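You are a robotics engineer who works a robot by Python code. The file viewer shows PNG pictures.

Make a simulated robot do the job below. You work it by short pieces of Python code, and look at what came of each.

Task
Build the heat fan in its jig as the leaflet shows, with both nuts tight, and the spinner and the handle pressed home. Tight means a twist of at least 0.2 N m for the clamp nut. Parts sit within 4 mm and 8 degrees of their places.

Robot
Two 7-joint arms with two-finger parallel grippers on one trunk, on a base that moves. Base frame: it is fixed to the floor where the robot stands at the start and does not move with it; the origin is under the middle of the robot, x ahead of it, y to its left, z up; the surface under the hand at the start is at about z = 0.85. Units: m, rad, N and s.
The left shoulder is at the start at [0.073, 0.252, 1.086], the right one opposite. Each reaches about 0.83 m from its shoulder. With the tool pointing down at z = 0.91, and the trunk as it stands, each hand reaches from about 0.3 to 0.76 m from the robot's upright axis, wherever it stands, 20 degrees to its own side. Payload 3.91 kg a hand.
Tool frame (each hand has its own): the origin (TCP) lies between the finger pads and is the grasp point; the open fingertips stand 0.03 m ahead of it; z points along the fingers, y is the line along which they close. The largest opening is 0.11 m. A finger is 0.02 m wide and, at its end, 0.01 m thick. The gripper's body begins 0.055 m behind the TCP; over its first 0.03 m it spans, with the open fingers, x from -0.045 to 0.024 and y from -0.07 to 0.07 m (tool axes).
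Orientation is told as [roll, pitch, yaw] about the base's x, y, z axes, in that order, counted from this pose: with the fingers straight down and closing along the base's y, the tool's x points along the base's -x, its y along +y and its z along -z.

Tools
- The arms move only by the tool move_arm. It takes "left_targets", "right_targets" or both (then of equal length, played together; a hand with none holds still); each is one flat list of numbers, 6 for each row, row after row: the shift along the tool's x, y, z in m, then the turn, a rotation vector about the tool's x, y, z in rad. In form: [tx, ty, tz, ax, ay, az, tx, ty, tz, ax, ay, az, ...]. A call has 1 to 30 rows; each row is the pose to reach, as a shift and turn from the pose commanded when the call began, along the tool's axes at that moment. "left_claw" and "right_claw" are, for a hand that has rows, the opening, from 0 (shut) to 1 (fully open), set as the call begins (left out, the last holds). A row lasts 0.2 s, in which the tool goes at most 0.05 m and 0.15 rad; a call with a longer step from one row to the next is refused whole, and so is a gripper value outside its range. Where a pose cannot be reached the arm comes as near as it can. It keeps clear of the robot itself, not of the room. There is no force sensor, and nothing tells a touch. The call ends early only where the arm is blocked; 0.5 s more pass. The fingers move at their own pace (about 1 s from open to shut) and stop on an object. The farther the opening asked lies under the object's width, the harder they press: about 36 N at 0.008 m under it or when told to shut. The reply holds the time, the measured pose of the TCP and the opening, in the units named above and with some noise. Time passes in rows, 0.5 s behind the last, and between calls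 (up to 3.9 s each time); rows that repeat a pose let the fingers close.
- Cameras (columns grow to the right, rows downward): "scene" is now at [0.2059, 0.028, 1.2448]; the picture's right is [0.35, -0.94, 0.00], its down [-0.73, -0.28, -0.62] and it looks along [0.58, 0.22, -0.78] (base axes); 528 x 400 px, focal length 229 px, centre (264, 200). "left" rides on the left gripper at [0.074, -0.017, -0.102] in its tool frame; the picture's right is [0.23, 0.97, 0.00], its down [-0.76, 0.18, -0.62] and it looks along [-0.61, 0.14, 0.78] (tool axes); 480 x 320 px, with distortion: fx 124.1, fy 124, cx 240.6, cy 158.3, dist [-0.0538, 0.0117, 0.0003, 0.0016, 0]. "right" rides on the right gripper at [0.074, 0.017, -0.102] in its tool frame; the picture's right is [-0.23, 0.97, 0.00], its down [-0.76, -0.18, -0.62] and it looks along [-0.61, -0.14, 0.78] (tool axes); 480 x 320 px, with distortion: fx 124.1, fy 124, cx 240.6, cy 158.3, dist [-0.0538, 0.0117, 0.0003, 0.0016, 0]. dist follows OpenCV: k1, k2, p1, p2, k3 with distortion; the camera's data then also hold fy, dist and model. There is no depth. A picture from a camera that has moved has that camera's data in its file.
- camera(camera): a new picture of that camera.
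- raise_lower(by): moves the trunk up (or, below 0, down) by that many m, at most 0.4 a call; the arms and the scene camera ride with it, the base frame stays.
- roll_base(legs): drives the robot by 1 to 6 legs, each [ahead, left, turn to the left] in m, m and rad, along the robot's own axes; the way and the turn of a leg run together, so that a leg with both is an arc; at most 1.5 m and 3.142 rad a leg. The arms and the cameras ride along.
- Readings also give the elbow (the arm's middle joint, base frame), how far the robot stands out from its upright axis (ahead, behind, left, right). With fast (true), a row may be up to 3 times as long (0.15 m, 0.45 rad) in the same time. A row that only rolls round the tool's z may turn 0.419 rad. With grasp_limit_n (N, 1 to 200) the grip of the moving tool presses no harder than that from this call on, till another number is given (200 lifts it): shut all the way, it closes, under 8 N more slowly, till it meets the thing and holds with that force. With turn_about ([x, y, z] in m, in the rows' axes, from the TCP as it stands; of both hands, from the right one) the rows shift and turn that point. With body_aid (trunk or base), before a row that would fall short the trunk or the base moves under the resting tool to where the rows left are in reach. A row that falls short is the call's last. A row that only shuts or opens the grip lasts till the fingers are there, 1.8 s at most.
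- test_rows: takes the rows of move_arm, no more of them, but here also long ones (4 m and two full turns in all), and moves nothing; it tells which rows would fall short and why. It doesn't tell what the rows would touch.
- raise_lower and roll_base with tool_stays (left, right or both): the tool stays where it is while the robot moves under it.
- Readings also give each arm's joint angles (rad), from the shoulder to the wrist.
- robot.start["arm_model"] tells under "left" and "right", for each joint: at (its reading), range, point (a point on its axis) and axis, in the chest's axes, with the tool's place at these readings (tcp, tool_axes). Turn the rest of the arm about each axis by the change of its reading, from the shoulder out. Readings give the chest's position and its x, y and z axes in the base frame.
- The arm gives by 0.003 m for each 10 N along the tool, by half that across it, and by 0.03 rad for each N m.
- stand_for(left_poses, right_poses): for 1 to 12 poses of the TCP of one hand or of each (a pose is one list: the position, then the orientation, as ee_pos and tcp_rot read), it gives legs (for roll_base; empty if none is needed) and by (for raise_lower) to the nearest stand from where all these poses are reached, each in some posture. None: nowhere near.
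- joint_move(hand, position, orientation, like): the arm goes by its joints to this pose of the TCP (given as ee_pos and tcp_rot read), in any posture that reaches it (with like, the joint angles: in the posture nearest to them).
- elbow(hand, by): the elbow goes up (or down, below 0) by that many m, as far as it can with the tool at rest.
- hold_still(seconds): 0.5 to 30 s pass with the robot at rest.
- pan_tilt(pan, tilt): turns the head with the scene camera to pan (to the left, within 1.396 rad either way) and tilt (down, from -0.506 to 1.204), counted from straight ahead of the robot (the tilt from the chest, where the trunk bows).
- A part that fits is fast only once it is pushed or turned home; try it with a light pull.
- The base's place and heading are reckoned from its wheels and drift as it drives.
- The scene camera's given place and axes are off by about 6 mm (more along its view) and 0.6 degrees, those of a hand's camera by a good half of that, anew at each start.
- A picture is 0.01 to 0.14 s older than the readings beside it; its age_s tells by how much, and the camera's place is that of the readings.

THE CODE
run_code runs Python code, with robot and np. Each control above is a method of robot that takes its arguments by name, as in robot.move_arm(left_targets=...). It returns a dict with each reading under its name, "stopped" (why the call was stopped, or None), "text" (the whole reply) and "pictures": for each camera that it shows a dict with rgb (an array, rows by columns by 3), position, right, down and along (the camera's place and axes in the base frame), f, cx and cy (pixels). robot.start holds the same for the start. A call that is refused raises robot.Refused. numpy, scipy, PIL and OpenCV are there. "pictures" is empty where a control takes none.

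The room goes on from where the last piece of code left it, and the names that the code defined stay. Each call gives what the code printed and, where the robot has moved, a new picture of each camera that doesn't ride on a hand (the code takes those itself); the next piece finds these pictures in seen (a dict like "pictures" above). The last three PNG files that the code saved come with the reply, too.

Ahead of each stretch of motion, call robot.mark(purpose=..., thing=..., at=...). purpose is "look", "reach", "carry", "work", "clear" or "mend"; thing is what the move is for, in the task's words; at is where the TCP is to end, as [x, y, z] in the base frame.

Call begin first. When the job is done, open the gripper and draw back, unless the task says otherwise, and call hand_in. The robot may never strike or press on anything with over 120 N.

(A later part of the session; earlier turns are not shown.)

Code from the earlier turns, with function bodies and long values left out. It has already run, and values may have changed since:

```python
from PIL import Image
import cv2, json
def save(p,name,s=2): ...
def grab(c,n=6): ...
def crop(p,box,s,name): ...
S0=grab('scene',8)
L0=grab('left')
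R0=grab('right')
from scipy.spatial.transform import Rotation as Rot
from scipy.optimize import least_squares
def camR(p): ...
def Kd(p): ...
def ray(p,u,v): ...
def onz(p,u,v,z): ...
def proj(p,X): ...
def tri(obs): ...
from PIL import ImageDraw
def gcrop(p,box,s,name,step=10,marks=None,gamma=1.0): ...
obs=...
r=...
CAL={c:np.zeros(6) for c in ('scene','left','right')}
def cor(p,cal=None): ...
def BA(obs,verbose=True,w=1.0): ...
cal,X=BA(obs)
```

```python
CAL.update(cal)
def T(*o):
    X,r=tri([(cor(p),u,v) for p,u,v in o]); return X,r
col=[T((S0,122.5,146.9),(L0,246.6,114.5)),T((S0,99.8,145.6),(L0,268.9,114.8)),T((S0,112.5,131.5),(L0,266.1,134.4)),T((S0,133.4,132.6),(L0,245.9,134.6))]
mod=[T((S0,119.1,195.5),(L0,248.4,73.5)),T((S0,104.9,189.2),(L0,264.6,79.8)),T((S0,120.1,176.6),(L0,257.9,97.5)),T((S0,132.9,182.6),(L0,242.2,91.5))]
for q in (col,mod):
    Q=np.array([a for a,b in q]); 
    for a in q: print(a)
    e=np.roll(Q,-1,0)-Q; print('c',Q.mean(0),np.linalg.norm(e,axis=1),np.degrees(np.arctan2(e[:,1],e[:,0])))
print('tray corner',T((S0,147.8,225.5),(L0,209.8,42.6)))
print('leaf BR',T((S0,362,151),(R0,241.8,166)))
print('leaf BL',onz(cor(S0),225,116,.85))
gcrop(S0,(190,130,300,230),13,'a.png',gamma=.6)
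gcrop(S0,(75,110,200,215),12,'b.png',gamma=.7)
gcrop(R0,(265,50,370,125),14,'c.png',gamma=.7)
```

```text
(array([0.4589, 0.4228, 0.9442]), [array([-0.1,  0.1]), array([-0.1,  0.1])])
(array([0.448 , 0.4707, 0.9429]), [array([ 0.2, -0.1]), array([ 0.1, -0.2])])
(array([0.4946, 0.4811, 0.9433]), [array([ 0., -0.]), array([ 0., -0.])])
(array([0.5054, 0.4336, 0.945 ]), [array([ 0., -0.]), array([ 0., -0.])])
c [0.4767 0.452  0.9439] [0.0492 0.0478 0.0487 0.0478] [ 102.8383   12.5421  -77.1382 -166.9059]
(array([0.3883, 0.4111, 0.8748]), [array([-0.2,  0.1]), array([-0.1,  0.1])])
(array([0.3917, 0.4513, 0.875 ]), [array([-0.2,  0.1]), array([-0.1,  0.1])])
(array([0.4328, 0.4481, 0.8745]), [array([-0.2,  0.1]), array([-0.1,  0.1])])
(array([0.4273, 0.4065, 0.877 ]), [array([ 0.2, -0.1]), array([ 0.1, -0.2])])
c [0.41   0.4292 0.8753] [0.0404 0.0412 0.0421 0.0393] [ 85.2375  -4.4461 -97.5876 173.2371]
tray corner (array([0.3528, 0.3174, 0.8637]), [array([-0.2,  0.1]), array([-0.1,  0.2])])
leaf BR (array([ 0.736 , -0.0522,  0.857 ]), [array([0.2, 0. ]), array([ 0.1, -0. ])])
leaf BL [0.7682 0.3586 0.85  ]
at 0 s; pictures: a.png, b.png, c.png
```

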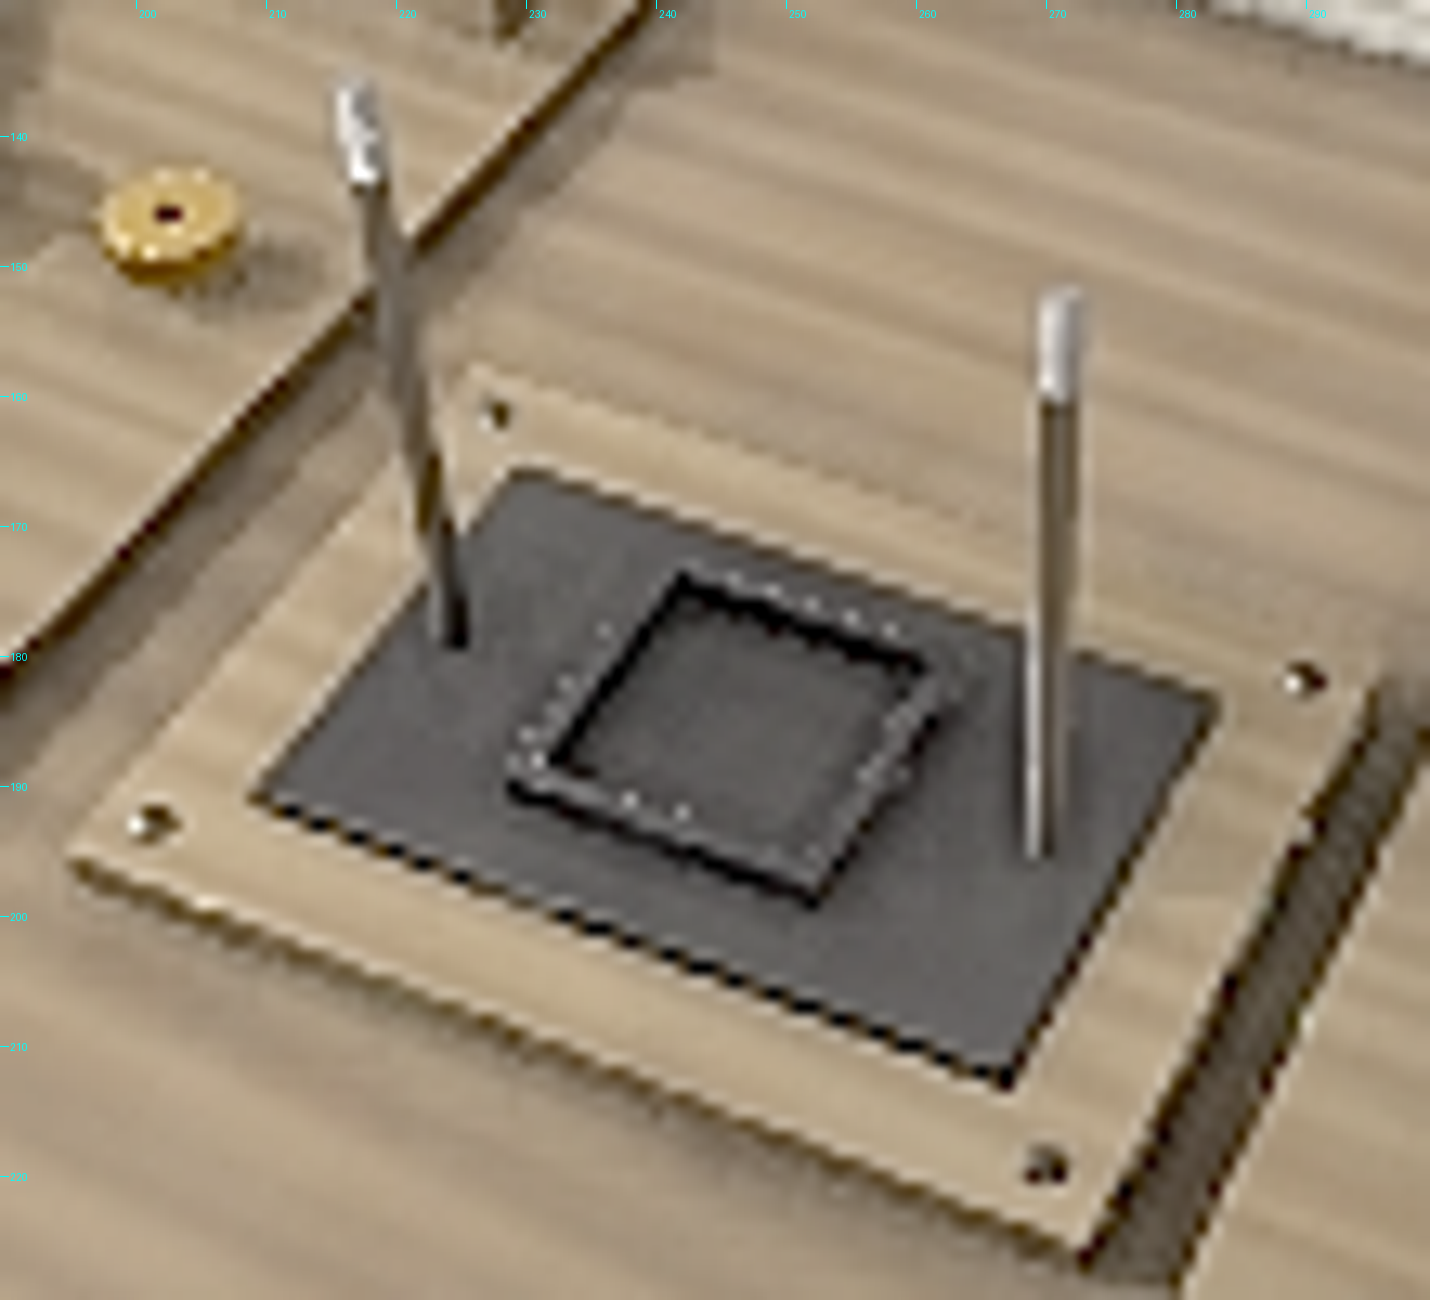

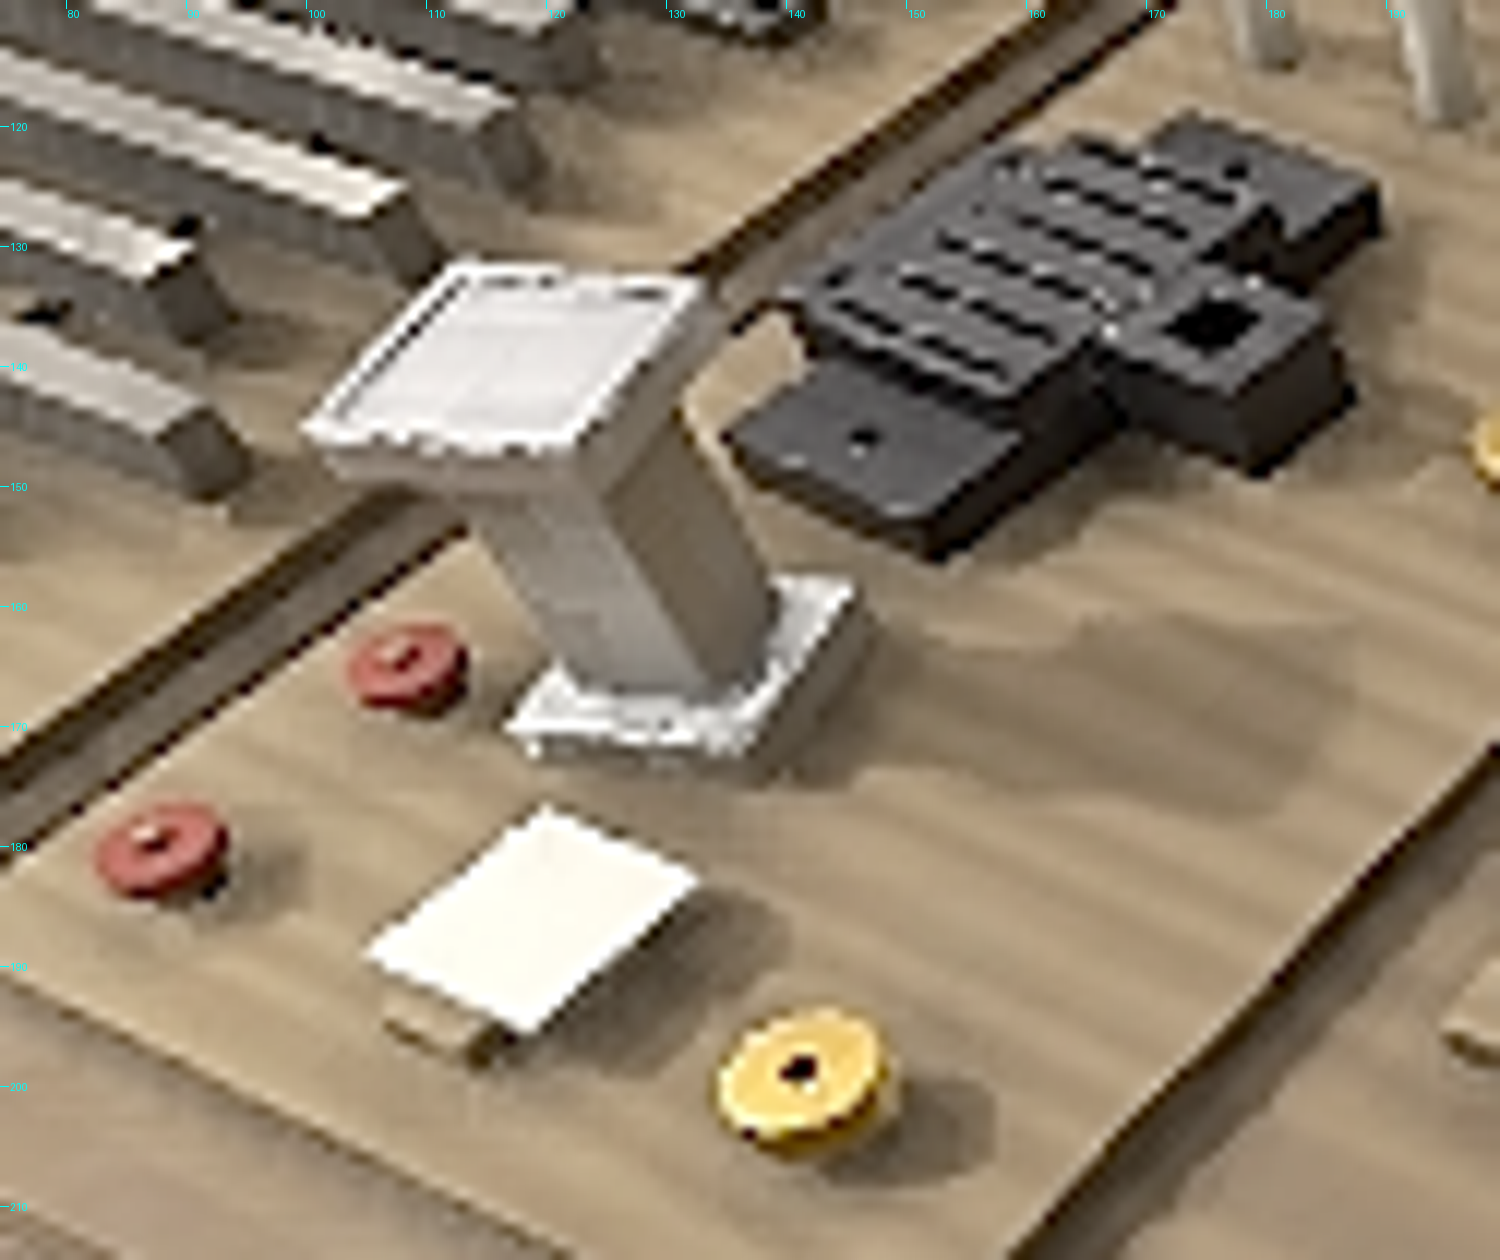

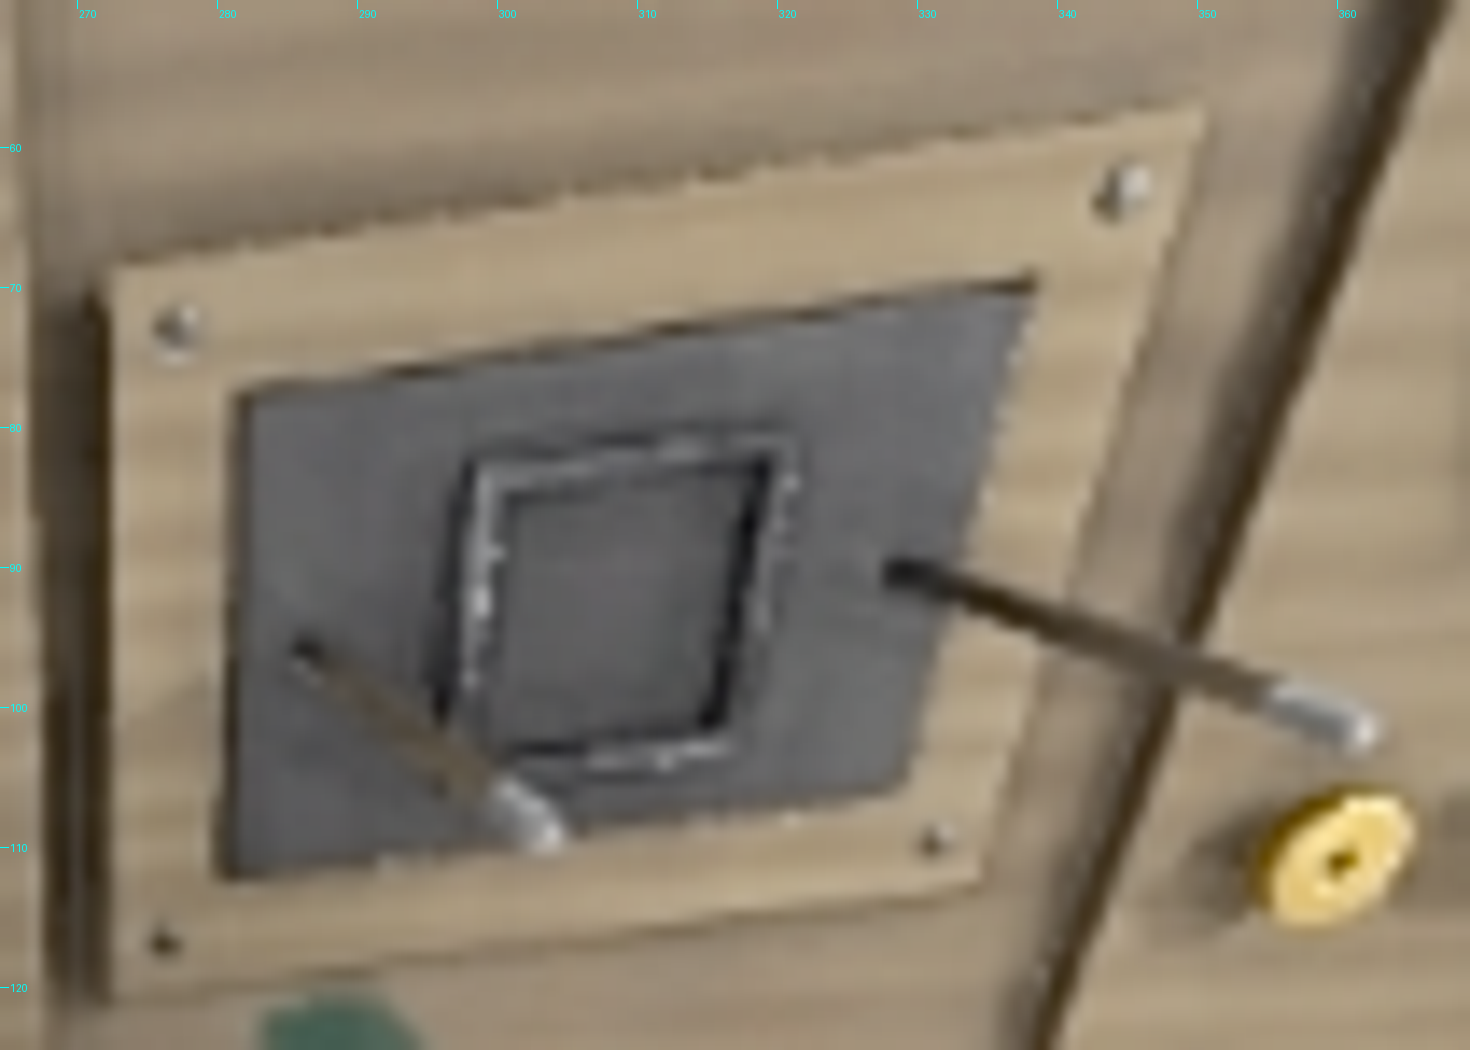

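```python
from scipy.interpolate import PchipInterpolator
from scipy.spatial.transform import Slerp
R00=np.diag([-1.,1,-1])
def RPY(r=0,p=0,y=0,deg=True): return Rot.from_euler('xyz',[r,p,y],degrees=deg).as_matrix()@R00
def toRPY(R): return Rot.from_matrix(R@R00).as_euler('xyz')
CMD={'left':[np.array([0.4432,0.4063,1.1142]),RPY()],'right':[np.array([0.4853,-0.0003,1.1203]),RPY()]}
LAST={'r':robot.start}; LOG=[]
def meas(h,r=None):
    r=r or LAST['r']; return np.array(r[h+'_ee_pos']),RPY(*r[h+'_tcp_rot'],deg=False)
def rows_of(h,poses):
    p0,R0_=CMD[h]; out=[]
    for p,R in poses: out+=list(R0_.T@(p-p0))+list(Rot.from_matrix(R0_.T@R).as_rotvec())
    return [float(x) for x in out]
def path(h,wps,v=0.04,w=0.13,blend=0.03,nmin=2,start=None,ease=True):
    """smooth poses through waypoints [(pos,R)], corners rounded, eased ends"""
    s0=start or CMD[h]
    W=[(np.array(s0[0],float),s0[1])]
    for p,R in wps: W.append((np.array(p,float),W[-1][1] if R is None else R))
    d=[max(np.linalg.norm(b[0]-a[0])/v,np.linalg.norm(Rot.from_matrix(a[1].T@b[1]).as_rotvec())/w,1e-4) for a,b in zip(W,W[1:])]
    t=np.r_[0,np.cumsum(d)]; Ps=np.array([a[0] for a in W]); sl=Slerp(t,Rot.from_matrix([a[1] for a in W]))
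    def pos(s):
        q=np.array([np.interp(s,t,Ps[:,k]) for k in range(3)])
        for i in range(1,len(W)-1):
            la=np.linalg.norm(Ps[i]-Ps[i-1]);lb=np.linalg.norm(Ps[i+1]-Ps[i])
            if la<1e-6 or lb<1e-6: continue
            ta=min(blend/la,.5)*d[i-1];tb=min(blend/lb,.5)*d[i]
            if ta>0 and t[i]-ta<s<t[i]+tb:
                A=Ps[i]+(Ps[i-1]-Ps[i])*ta/d[i-1];B=Ps[i]+(Ps[i+1]-Ps[i])*tb/d[i]
                x=s-(t[i]-ta); a_=tb-ta
                u=x/(2*ta) if abs(a_)<1e-9 else (-ta+np.sqrt(ta*ta+a_*x))/a_
                q=(1-u)**2*A+2*u*(1-u)*Ps[i]+u*u*B
        return q
    n=max(nmin,int(np.ceil(t[-1]+(1.6 if ease else 0))))
    wt=np.ones(n)
    if ease:
        if n>=2: wt[0]=.5; wt[-1]=.3
        if n>=4: wt[-2]=.7; wt[1]=.9
    ss=np.minimum(np.cumsum(wt)/wt.sum()*t[-1],t[-1])
    return [(pos(s),sl(s).as_matrix()) for s in ss]
def report(r,hs):
    for h in hs:
        p,R=meas(h,r); e=Rot.from_matrix(R@CMD[h][1].T).as_rotvec()
        print(h,'pos',p,'err mm',np.round((p-CMD[h][0])*1e3,1),'rot err',np.round(e,3),'open',r[h+'_opening'],'q',r[h+'_joint angles'])
    print('t',r['time_s'],'stopped',r['stopped'],'chest',r['chest position'],'base',r['robot x, y, heading'])
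def play(left=None,right=None,lc=None,rc=None,quiet=False,**kw):
    Pz={h:list(q) for h,q in (('left',left),('right',right)) if q}
    n=max(len(q) for q in Pz.values())
    for h in Pz: Pz[h]+=[Pz[h][-1]]*(n-len(Pz[h]))
    for i in range(0,n,30):
        a=dict(kw)
        for h in Pz: a[h+'_targets']=rows_of(h,Pz[h][i:i+30])
        if i==0:
            if lc is not None: a['left_claw']=float(np.clip(lc/0.11,0,1))
            if rc is not None: a['right_claw']=float(np.clip(rc/0.11,0,1))
        r=robot.move_arm(**a); LAST['r']=r
        for h in Pz: CMD[h]=list(Pz[h][i:i+30][-1])
        LOG.append(({h:list(CMD[h]) for h in CMD},{k:v for k,v in r.items() if k!='pictures'}))
        if r['stopped']: print('STOPPED',r['text']); break
    if not quiet: report(r,Pz)
    return r
def test(h,poses):
    k=max(1,int(np.ceil(len(poses)/30))); q=poses[::-1][::k][::-1]
    r=robot.test_rows(**{h+'_targets':rows_of(h,q)}); print(r['text']); return r
IM={'S0':S0,'L0':L0,'R0':R0}
def snap(c,name,n=4):
    p=grab(c,n); p['cam']=c; p['cmd']={h:list(CMD[h]) for h in CMD}; p['read']={k:v for k,v in LAST['r'].items() if k!='pictures'}; IM[name]=p; globals()[name]=p; return p
pr=path('right',[([0.53,-0.14,1.04],RPY(0,0,35))])
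test('right',pr)
robot.mark(purpose='look',thing='leaflet',at=[0.53,-0.14,1.04])
r=play(right=pr)
print(r['text'], r['pictures'].keys())
snap('scene','S1');snap('right','R1')
crop(S1,(220,0,410,155),8,'a.png'); save(R1,'b.png',3)
```

```text
every row is in reach
right pos [ 0.5292 -0.1404  1.0393] err mm [-0.8 -0.4 -0.7] rot err [ 0.006 -0.004 -0.002] open 0.1101 q [2.368, 0.531, -1.496, 1.595, -1.34, 1.763, -2.653]
t 1.9 stopped None chest [0.0554, -0.0, 1.0948] base [0.0029, -0.0006, -0.0]
time_s: 1.9
left_ee_pos: [0.4425, 0.4063, 1.1142]
left_tcp_rot: [0.001, -0.001, 0.0]
left_opening: 0.1102
left_joint angles: [0.215, 2.15, 0.592, 1.751, 2.147, -1.653, 0.469]
left_elbow: [0.1584, 0.5203, 1.2613]
right_ee_pos: [0.5292, -0.1404, 1.0393]
right_tcp_rot: [0.003, -0.007, 0.609]
right_opening: 0.1101
right_joint angles: [2.368, 0.531, -1.496, 1.595, -1.34, 1.763, -2.653]
right_elbow: [0.3656, -0.3942, 1.1619]
right joints allow a turn about the tool's z of: [5.934, -0.349]
trunk travel left (down, up): [-0.35, 0.164]
robot x, y, heading: [0.0029, -0.0006, -0.0]
stands out: [0.58, 0.307, 0.6, 0.463]
chest position: [0.0554, -0.0, 1.0948]
chest axes: [[0.8583, 0.0, -0.5131], [0.0, 1.0, -0.0001], [0.5131, 0.0001, 0.8583]]
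head pan, tilt: [0.361, 0.899] dict_keys([])
at 2 s; pictures: scene, a.png, b.png
```

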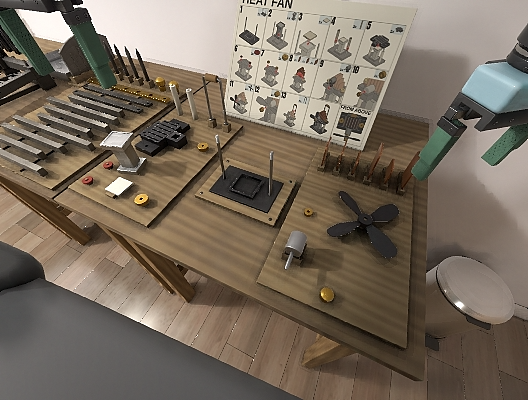

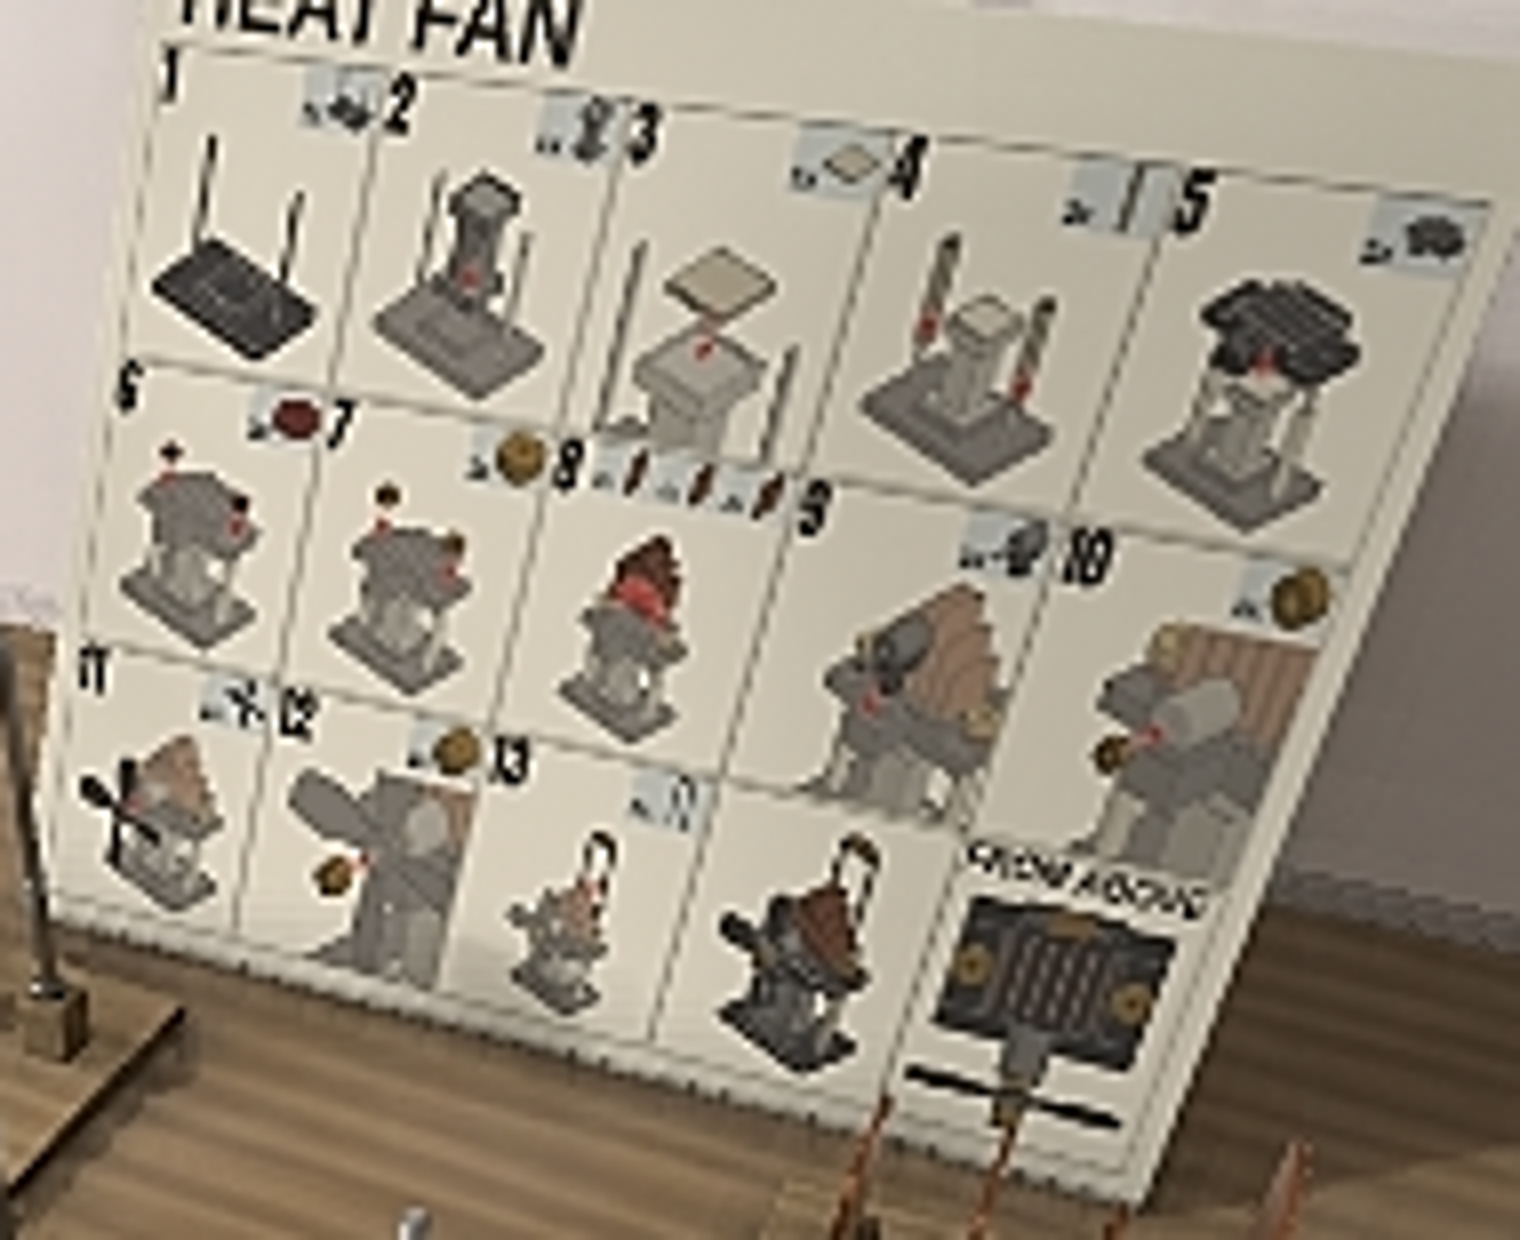

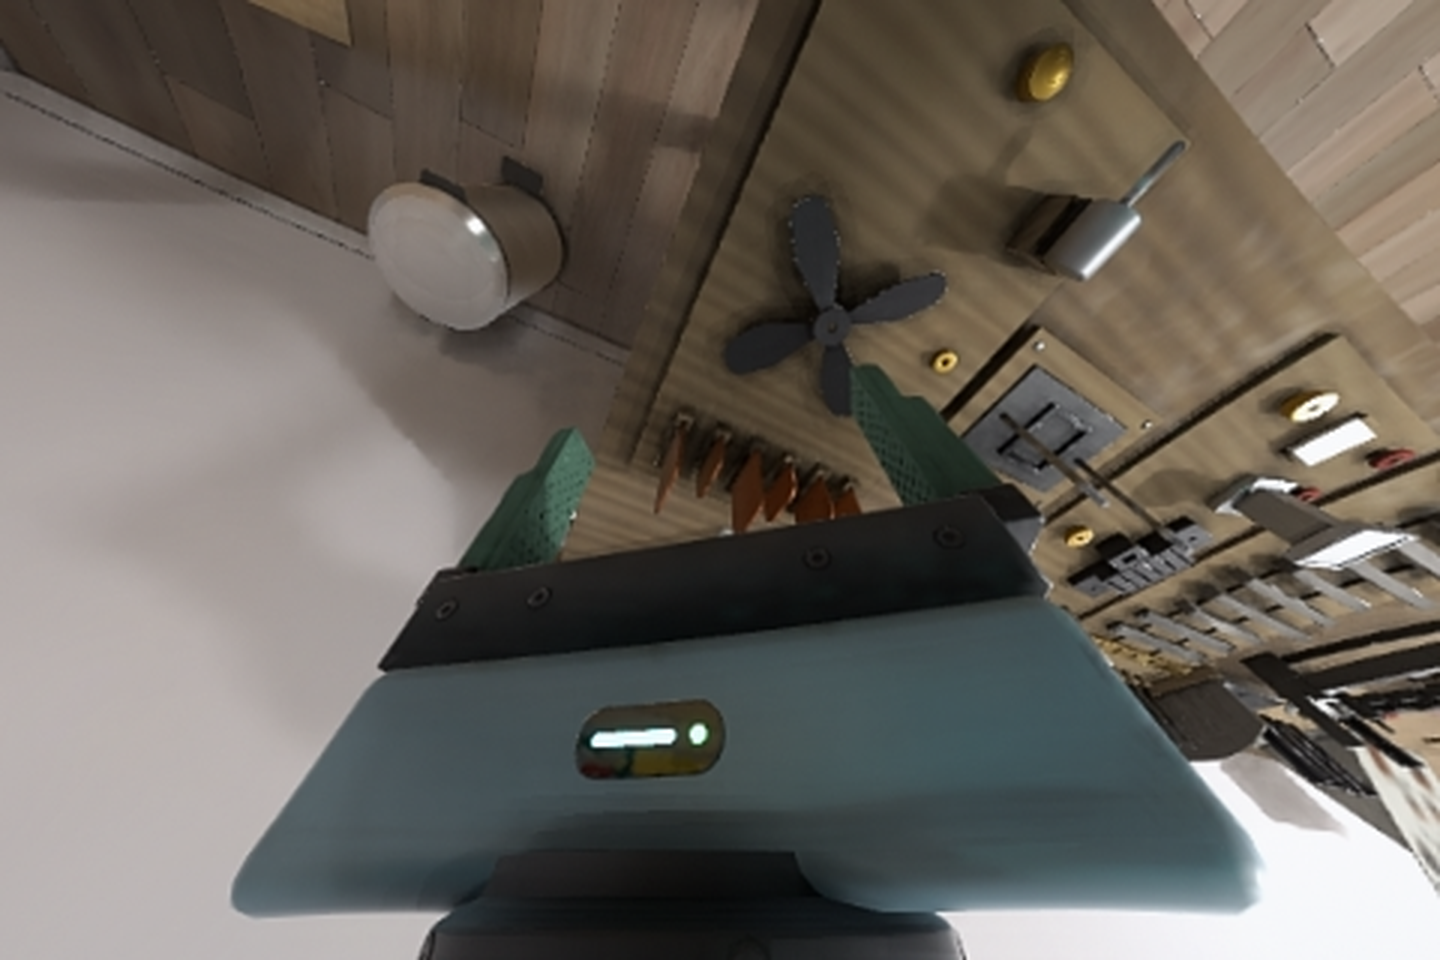

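```python
def camoff(p):
    h=p['cam']; pp,R=meas(h,p['read']); return R.T@(np.array(p['position'])-pp), Rot.from_matrix(R.T@camR(p)).as_rotvec()
for p in (L0,R0): p['read']={k:v for k,v in robot.start.items() if k!='pictures'}
print(camoff(R0),camoff(R1),camoff(L0))
robot.mark(purpose='reach',thing='column',at=[0.4767,0.452,0.955])
r=play(left=path('left',[([0.4767,0.452,0.995],RPY(0,0,12.7))]),lc=0.072)
snap('left','L1');snap('scene','S2')
print(camoff(L1))
save(L1,'a.png',3)
gcrop(L1,(170,50,330,190),9,'b.png')
```

```text
(array([ 0.075 ,  0.0164, -0.1029]), array([-0.4761, -0.5999,  1.7245])) (array([ 0.0747,  0.0174, -0.1035]), array([-0.4757, -0.6042,  1.7248])) (array([ 0.0723, -0.0174, -0.1023]), array([-0.5673, -0.4513,  1.2872]))
left pos [0.4766 0.45   0.9939] err mm [-0.1 -2.  -1.1] rot err [0.    0.003 0.003] open 0.0719 q [0.023, 2.084, 0.468, 1.73, 1.997, -1.407, 0.593]
t 3.4 stopped None chest [0.0555, -0.0001, 1.0948] base [0.0029, -0.0006, -0.0]
(array([ 0.0729, -0.0161, -0.1033]), array([-0.5672, -0.4508,  1.2875]))
at 3 s; pictures: scene, a.png, b.png
```

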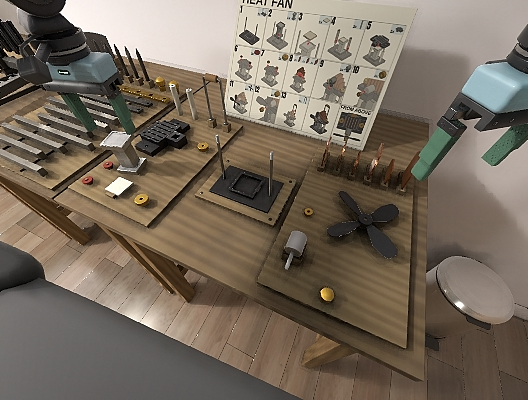

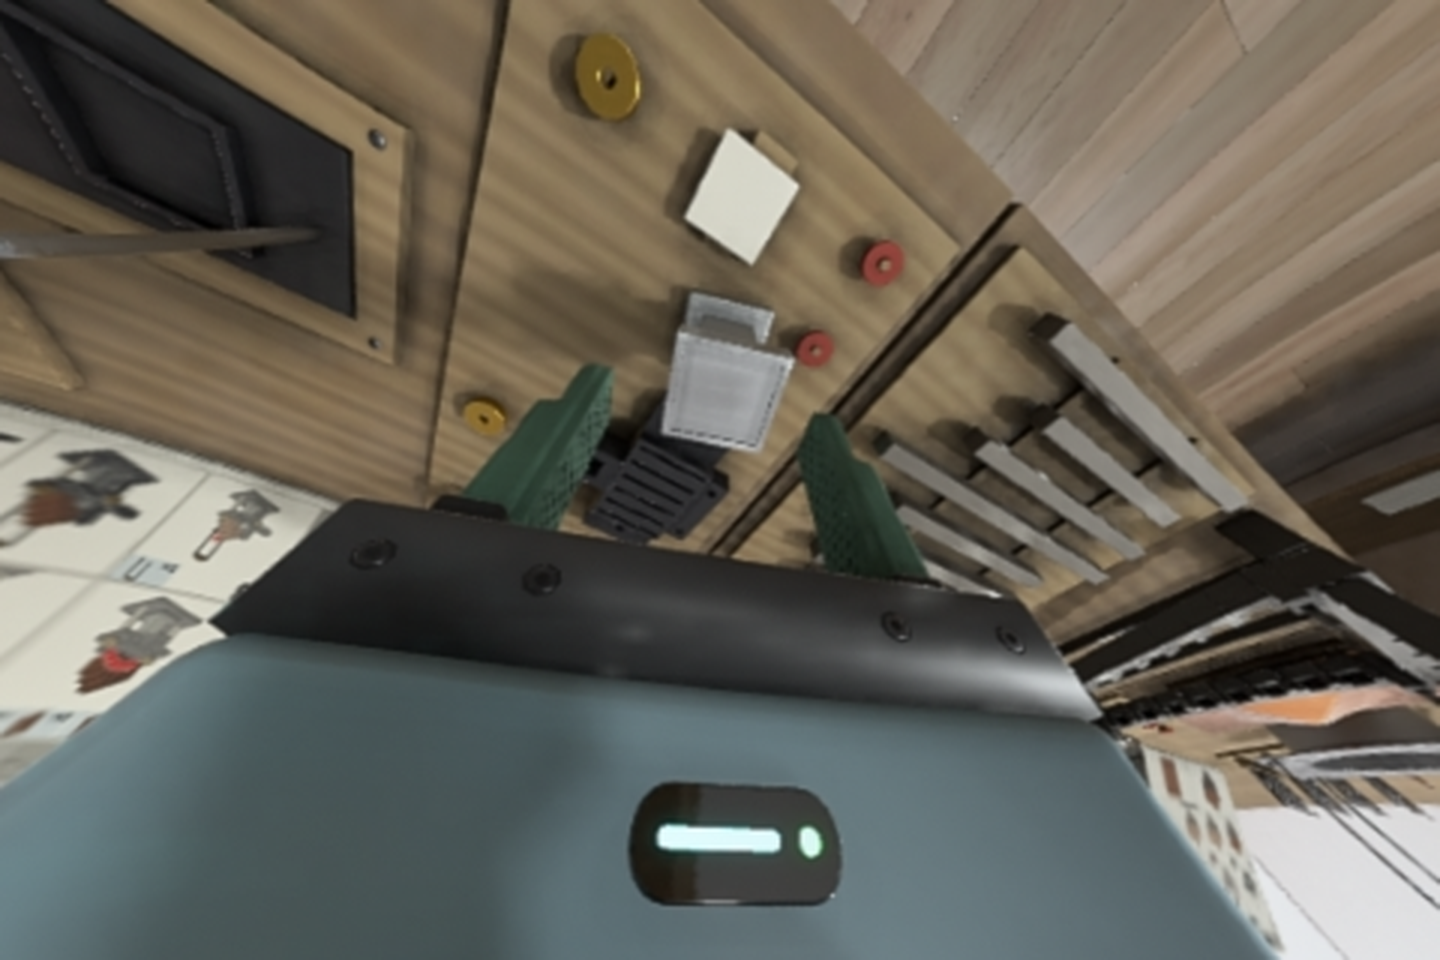

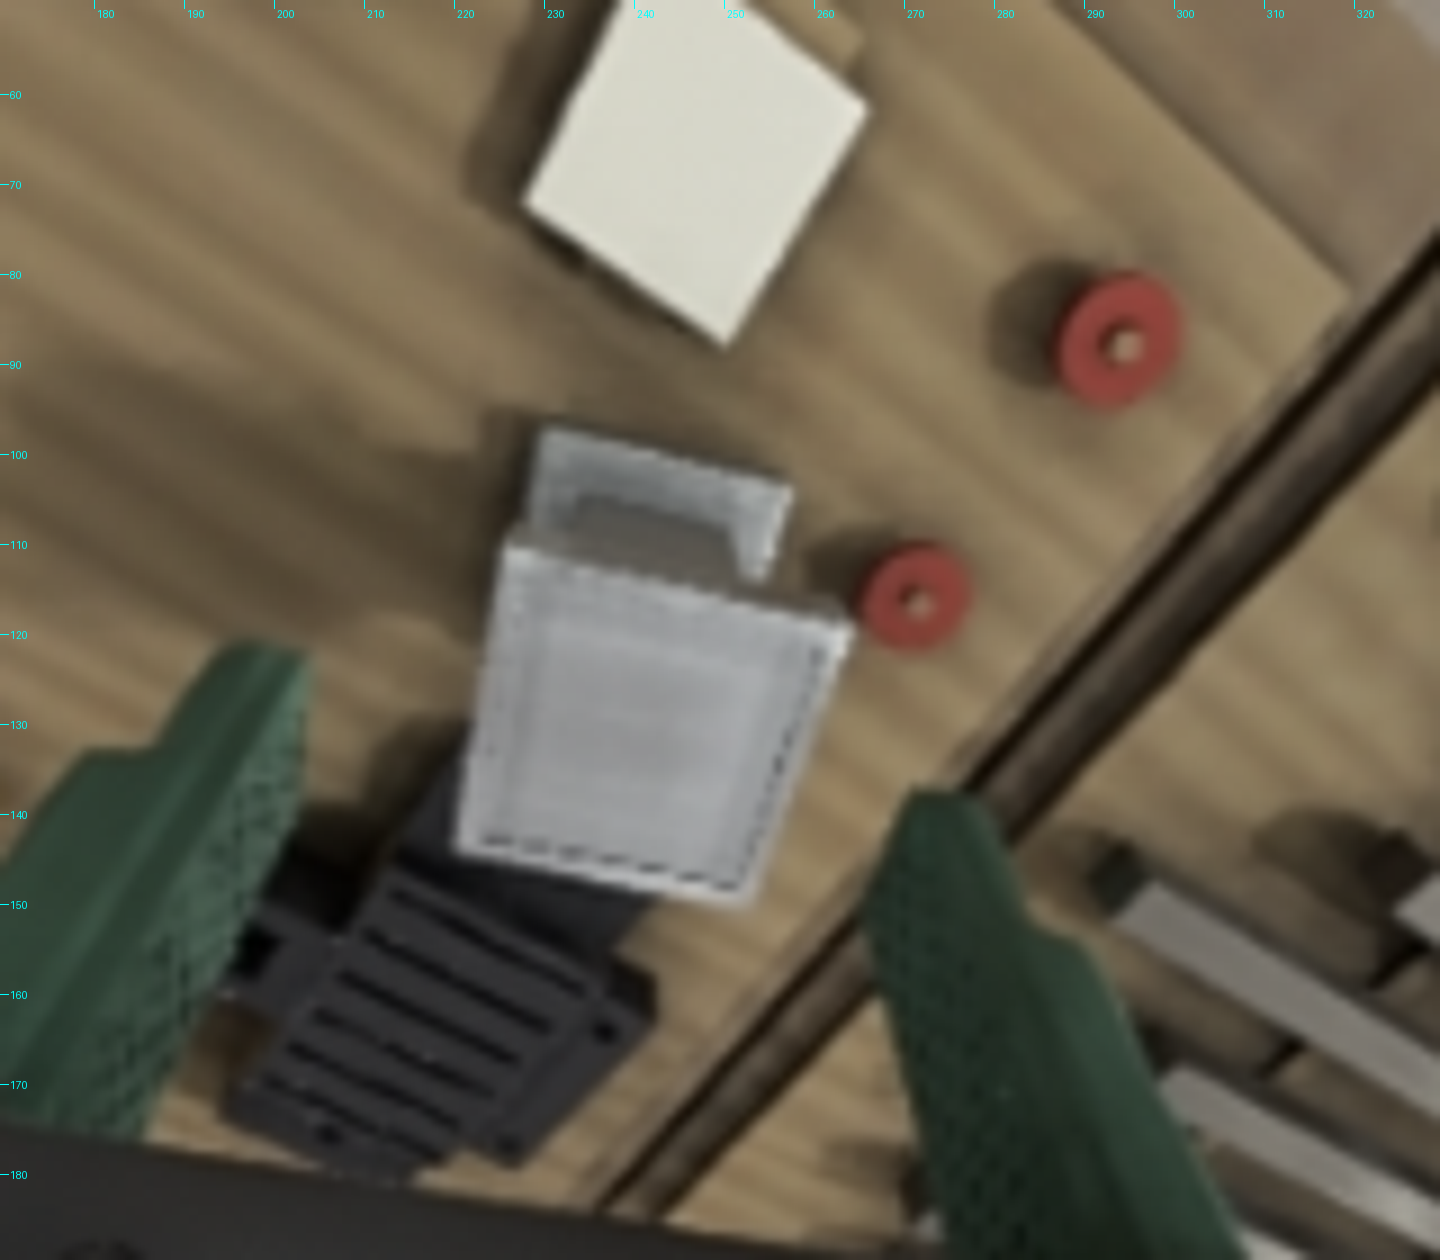

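```python
def mount(h):
    s=1 if h=='left' else -1; az=np.radians(13.13);ti=np.radians(38.62)
    al=np.array([-np.sin(ti)*np.cos(az),s*np.sin(ti)*np.sin(az),np.cos(ti)]); ri=np.array([s*np.sin(az),np.cos(az),0]); 
    return np.array([0.074,-s*0.017,-0.102]),np.array([ri,np.cross(al,ri),al]).T
def tool(p):
    t,M=mount(p['cam']); R=camR(p);U,_,Vt=np.linalg.svd(R);R=U@Vt@M.T
    return np.array(p['position'])-R@t,R
CMD['left'][0]=CMD['left'][0]+[.0009,-.0006,.0002]; CMD['right'][0]=CMD['right'][0]+[-.0008,-.001,.0003]
for p in (L0,L1,R0,R1): a,b=tool(p); print(a,toRPY(b))
print(CMD['left'][0],toRPY(CMD['left'][1]))
def tproj(p,Xt):
    a,b=tool(p); return proj(cor(p),np.atleast_2d(Xt)@b.T+a)
fp=[[x,y*0.036,z] for x in(-.01,.01) for y in(-1,1) for z in(.03,0,-.03)]
mk=list(tproj(L1,fp))+list(proj(cor(L1),[a for a,b in col+mod]))+list(proj(cor(L1),list(X.values())))
gcrop(L1,(160,10,320,190),8,'a.png',marks=mk,gamma=.7)
gcrop(L1,(0,0,180,150),8,'b.png',marks=mk,gamma=.7)
gcrop(R1,(260,10,480,210),7,'c.png',marks=proj(cor(R1),list(X.values())),gamma=.7)
```

```text
[0.4442 0.4057 1.1144] [ 0.0001 -0.0006 -0.0001]
[0.4775 0.451  0.9951] [0.0004 0.0039 0.2248]
[ 0.4843 -0.0013  1.1204] [ 0.0001  0.0023 -0.0002]
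[ 0.5284 -0.1408  1.0406] [ 0.0014 -0.0049  0.6071]
[0.4776 0.4514 0.9952] [0.     0.     0.2217]
at 3 s; pictures: a.png, b.png, c.png
```

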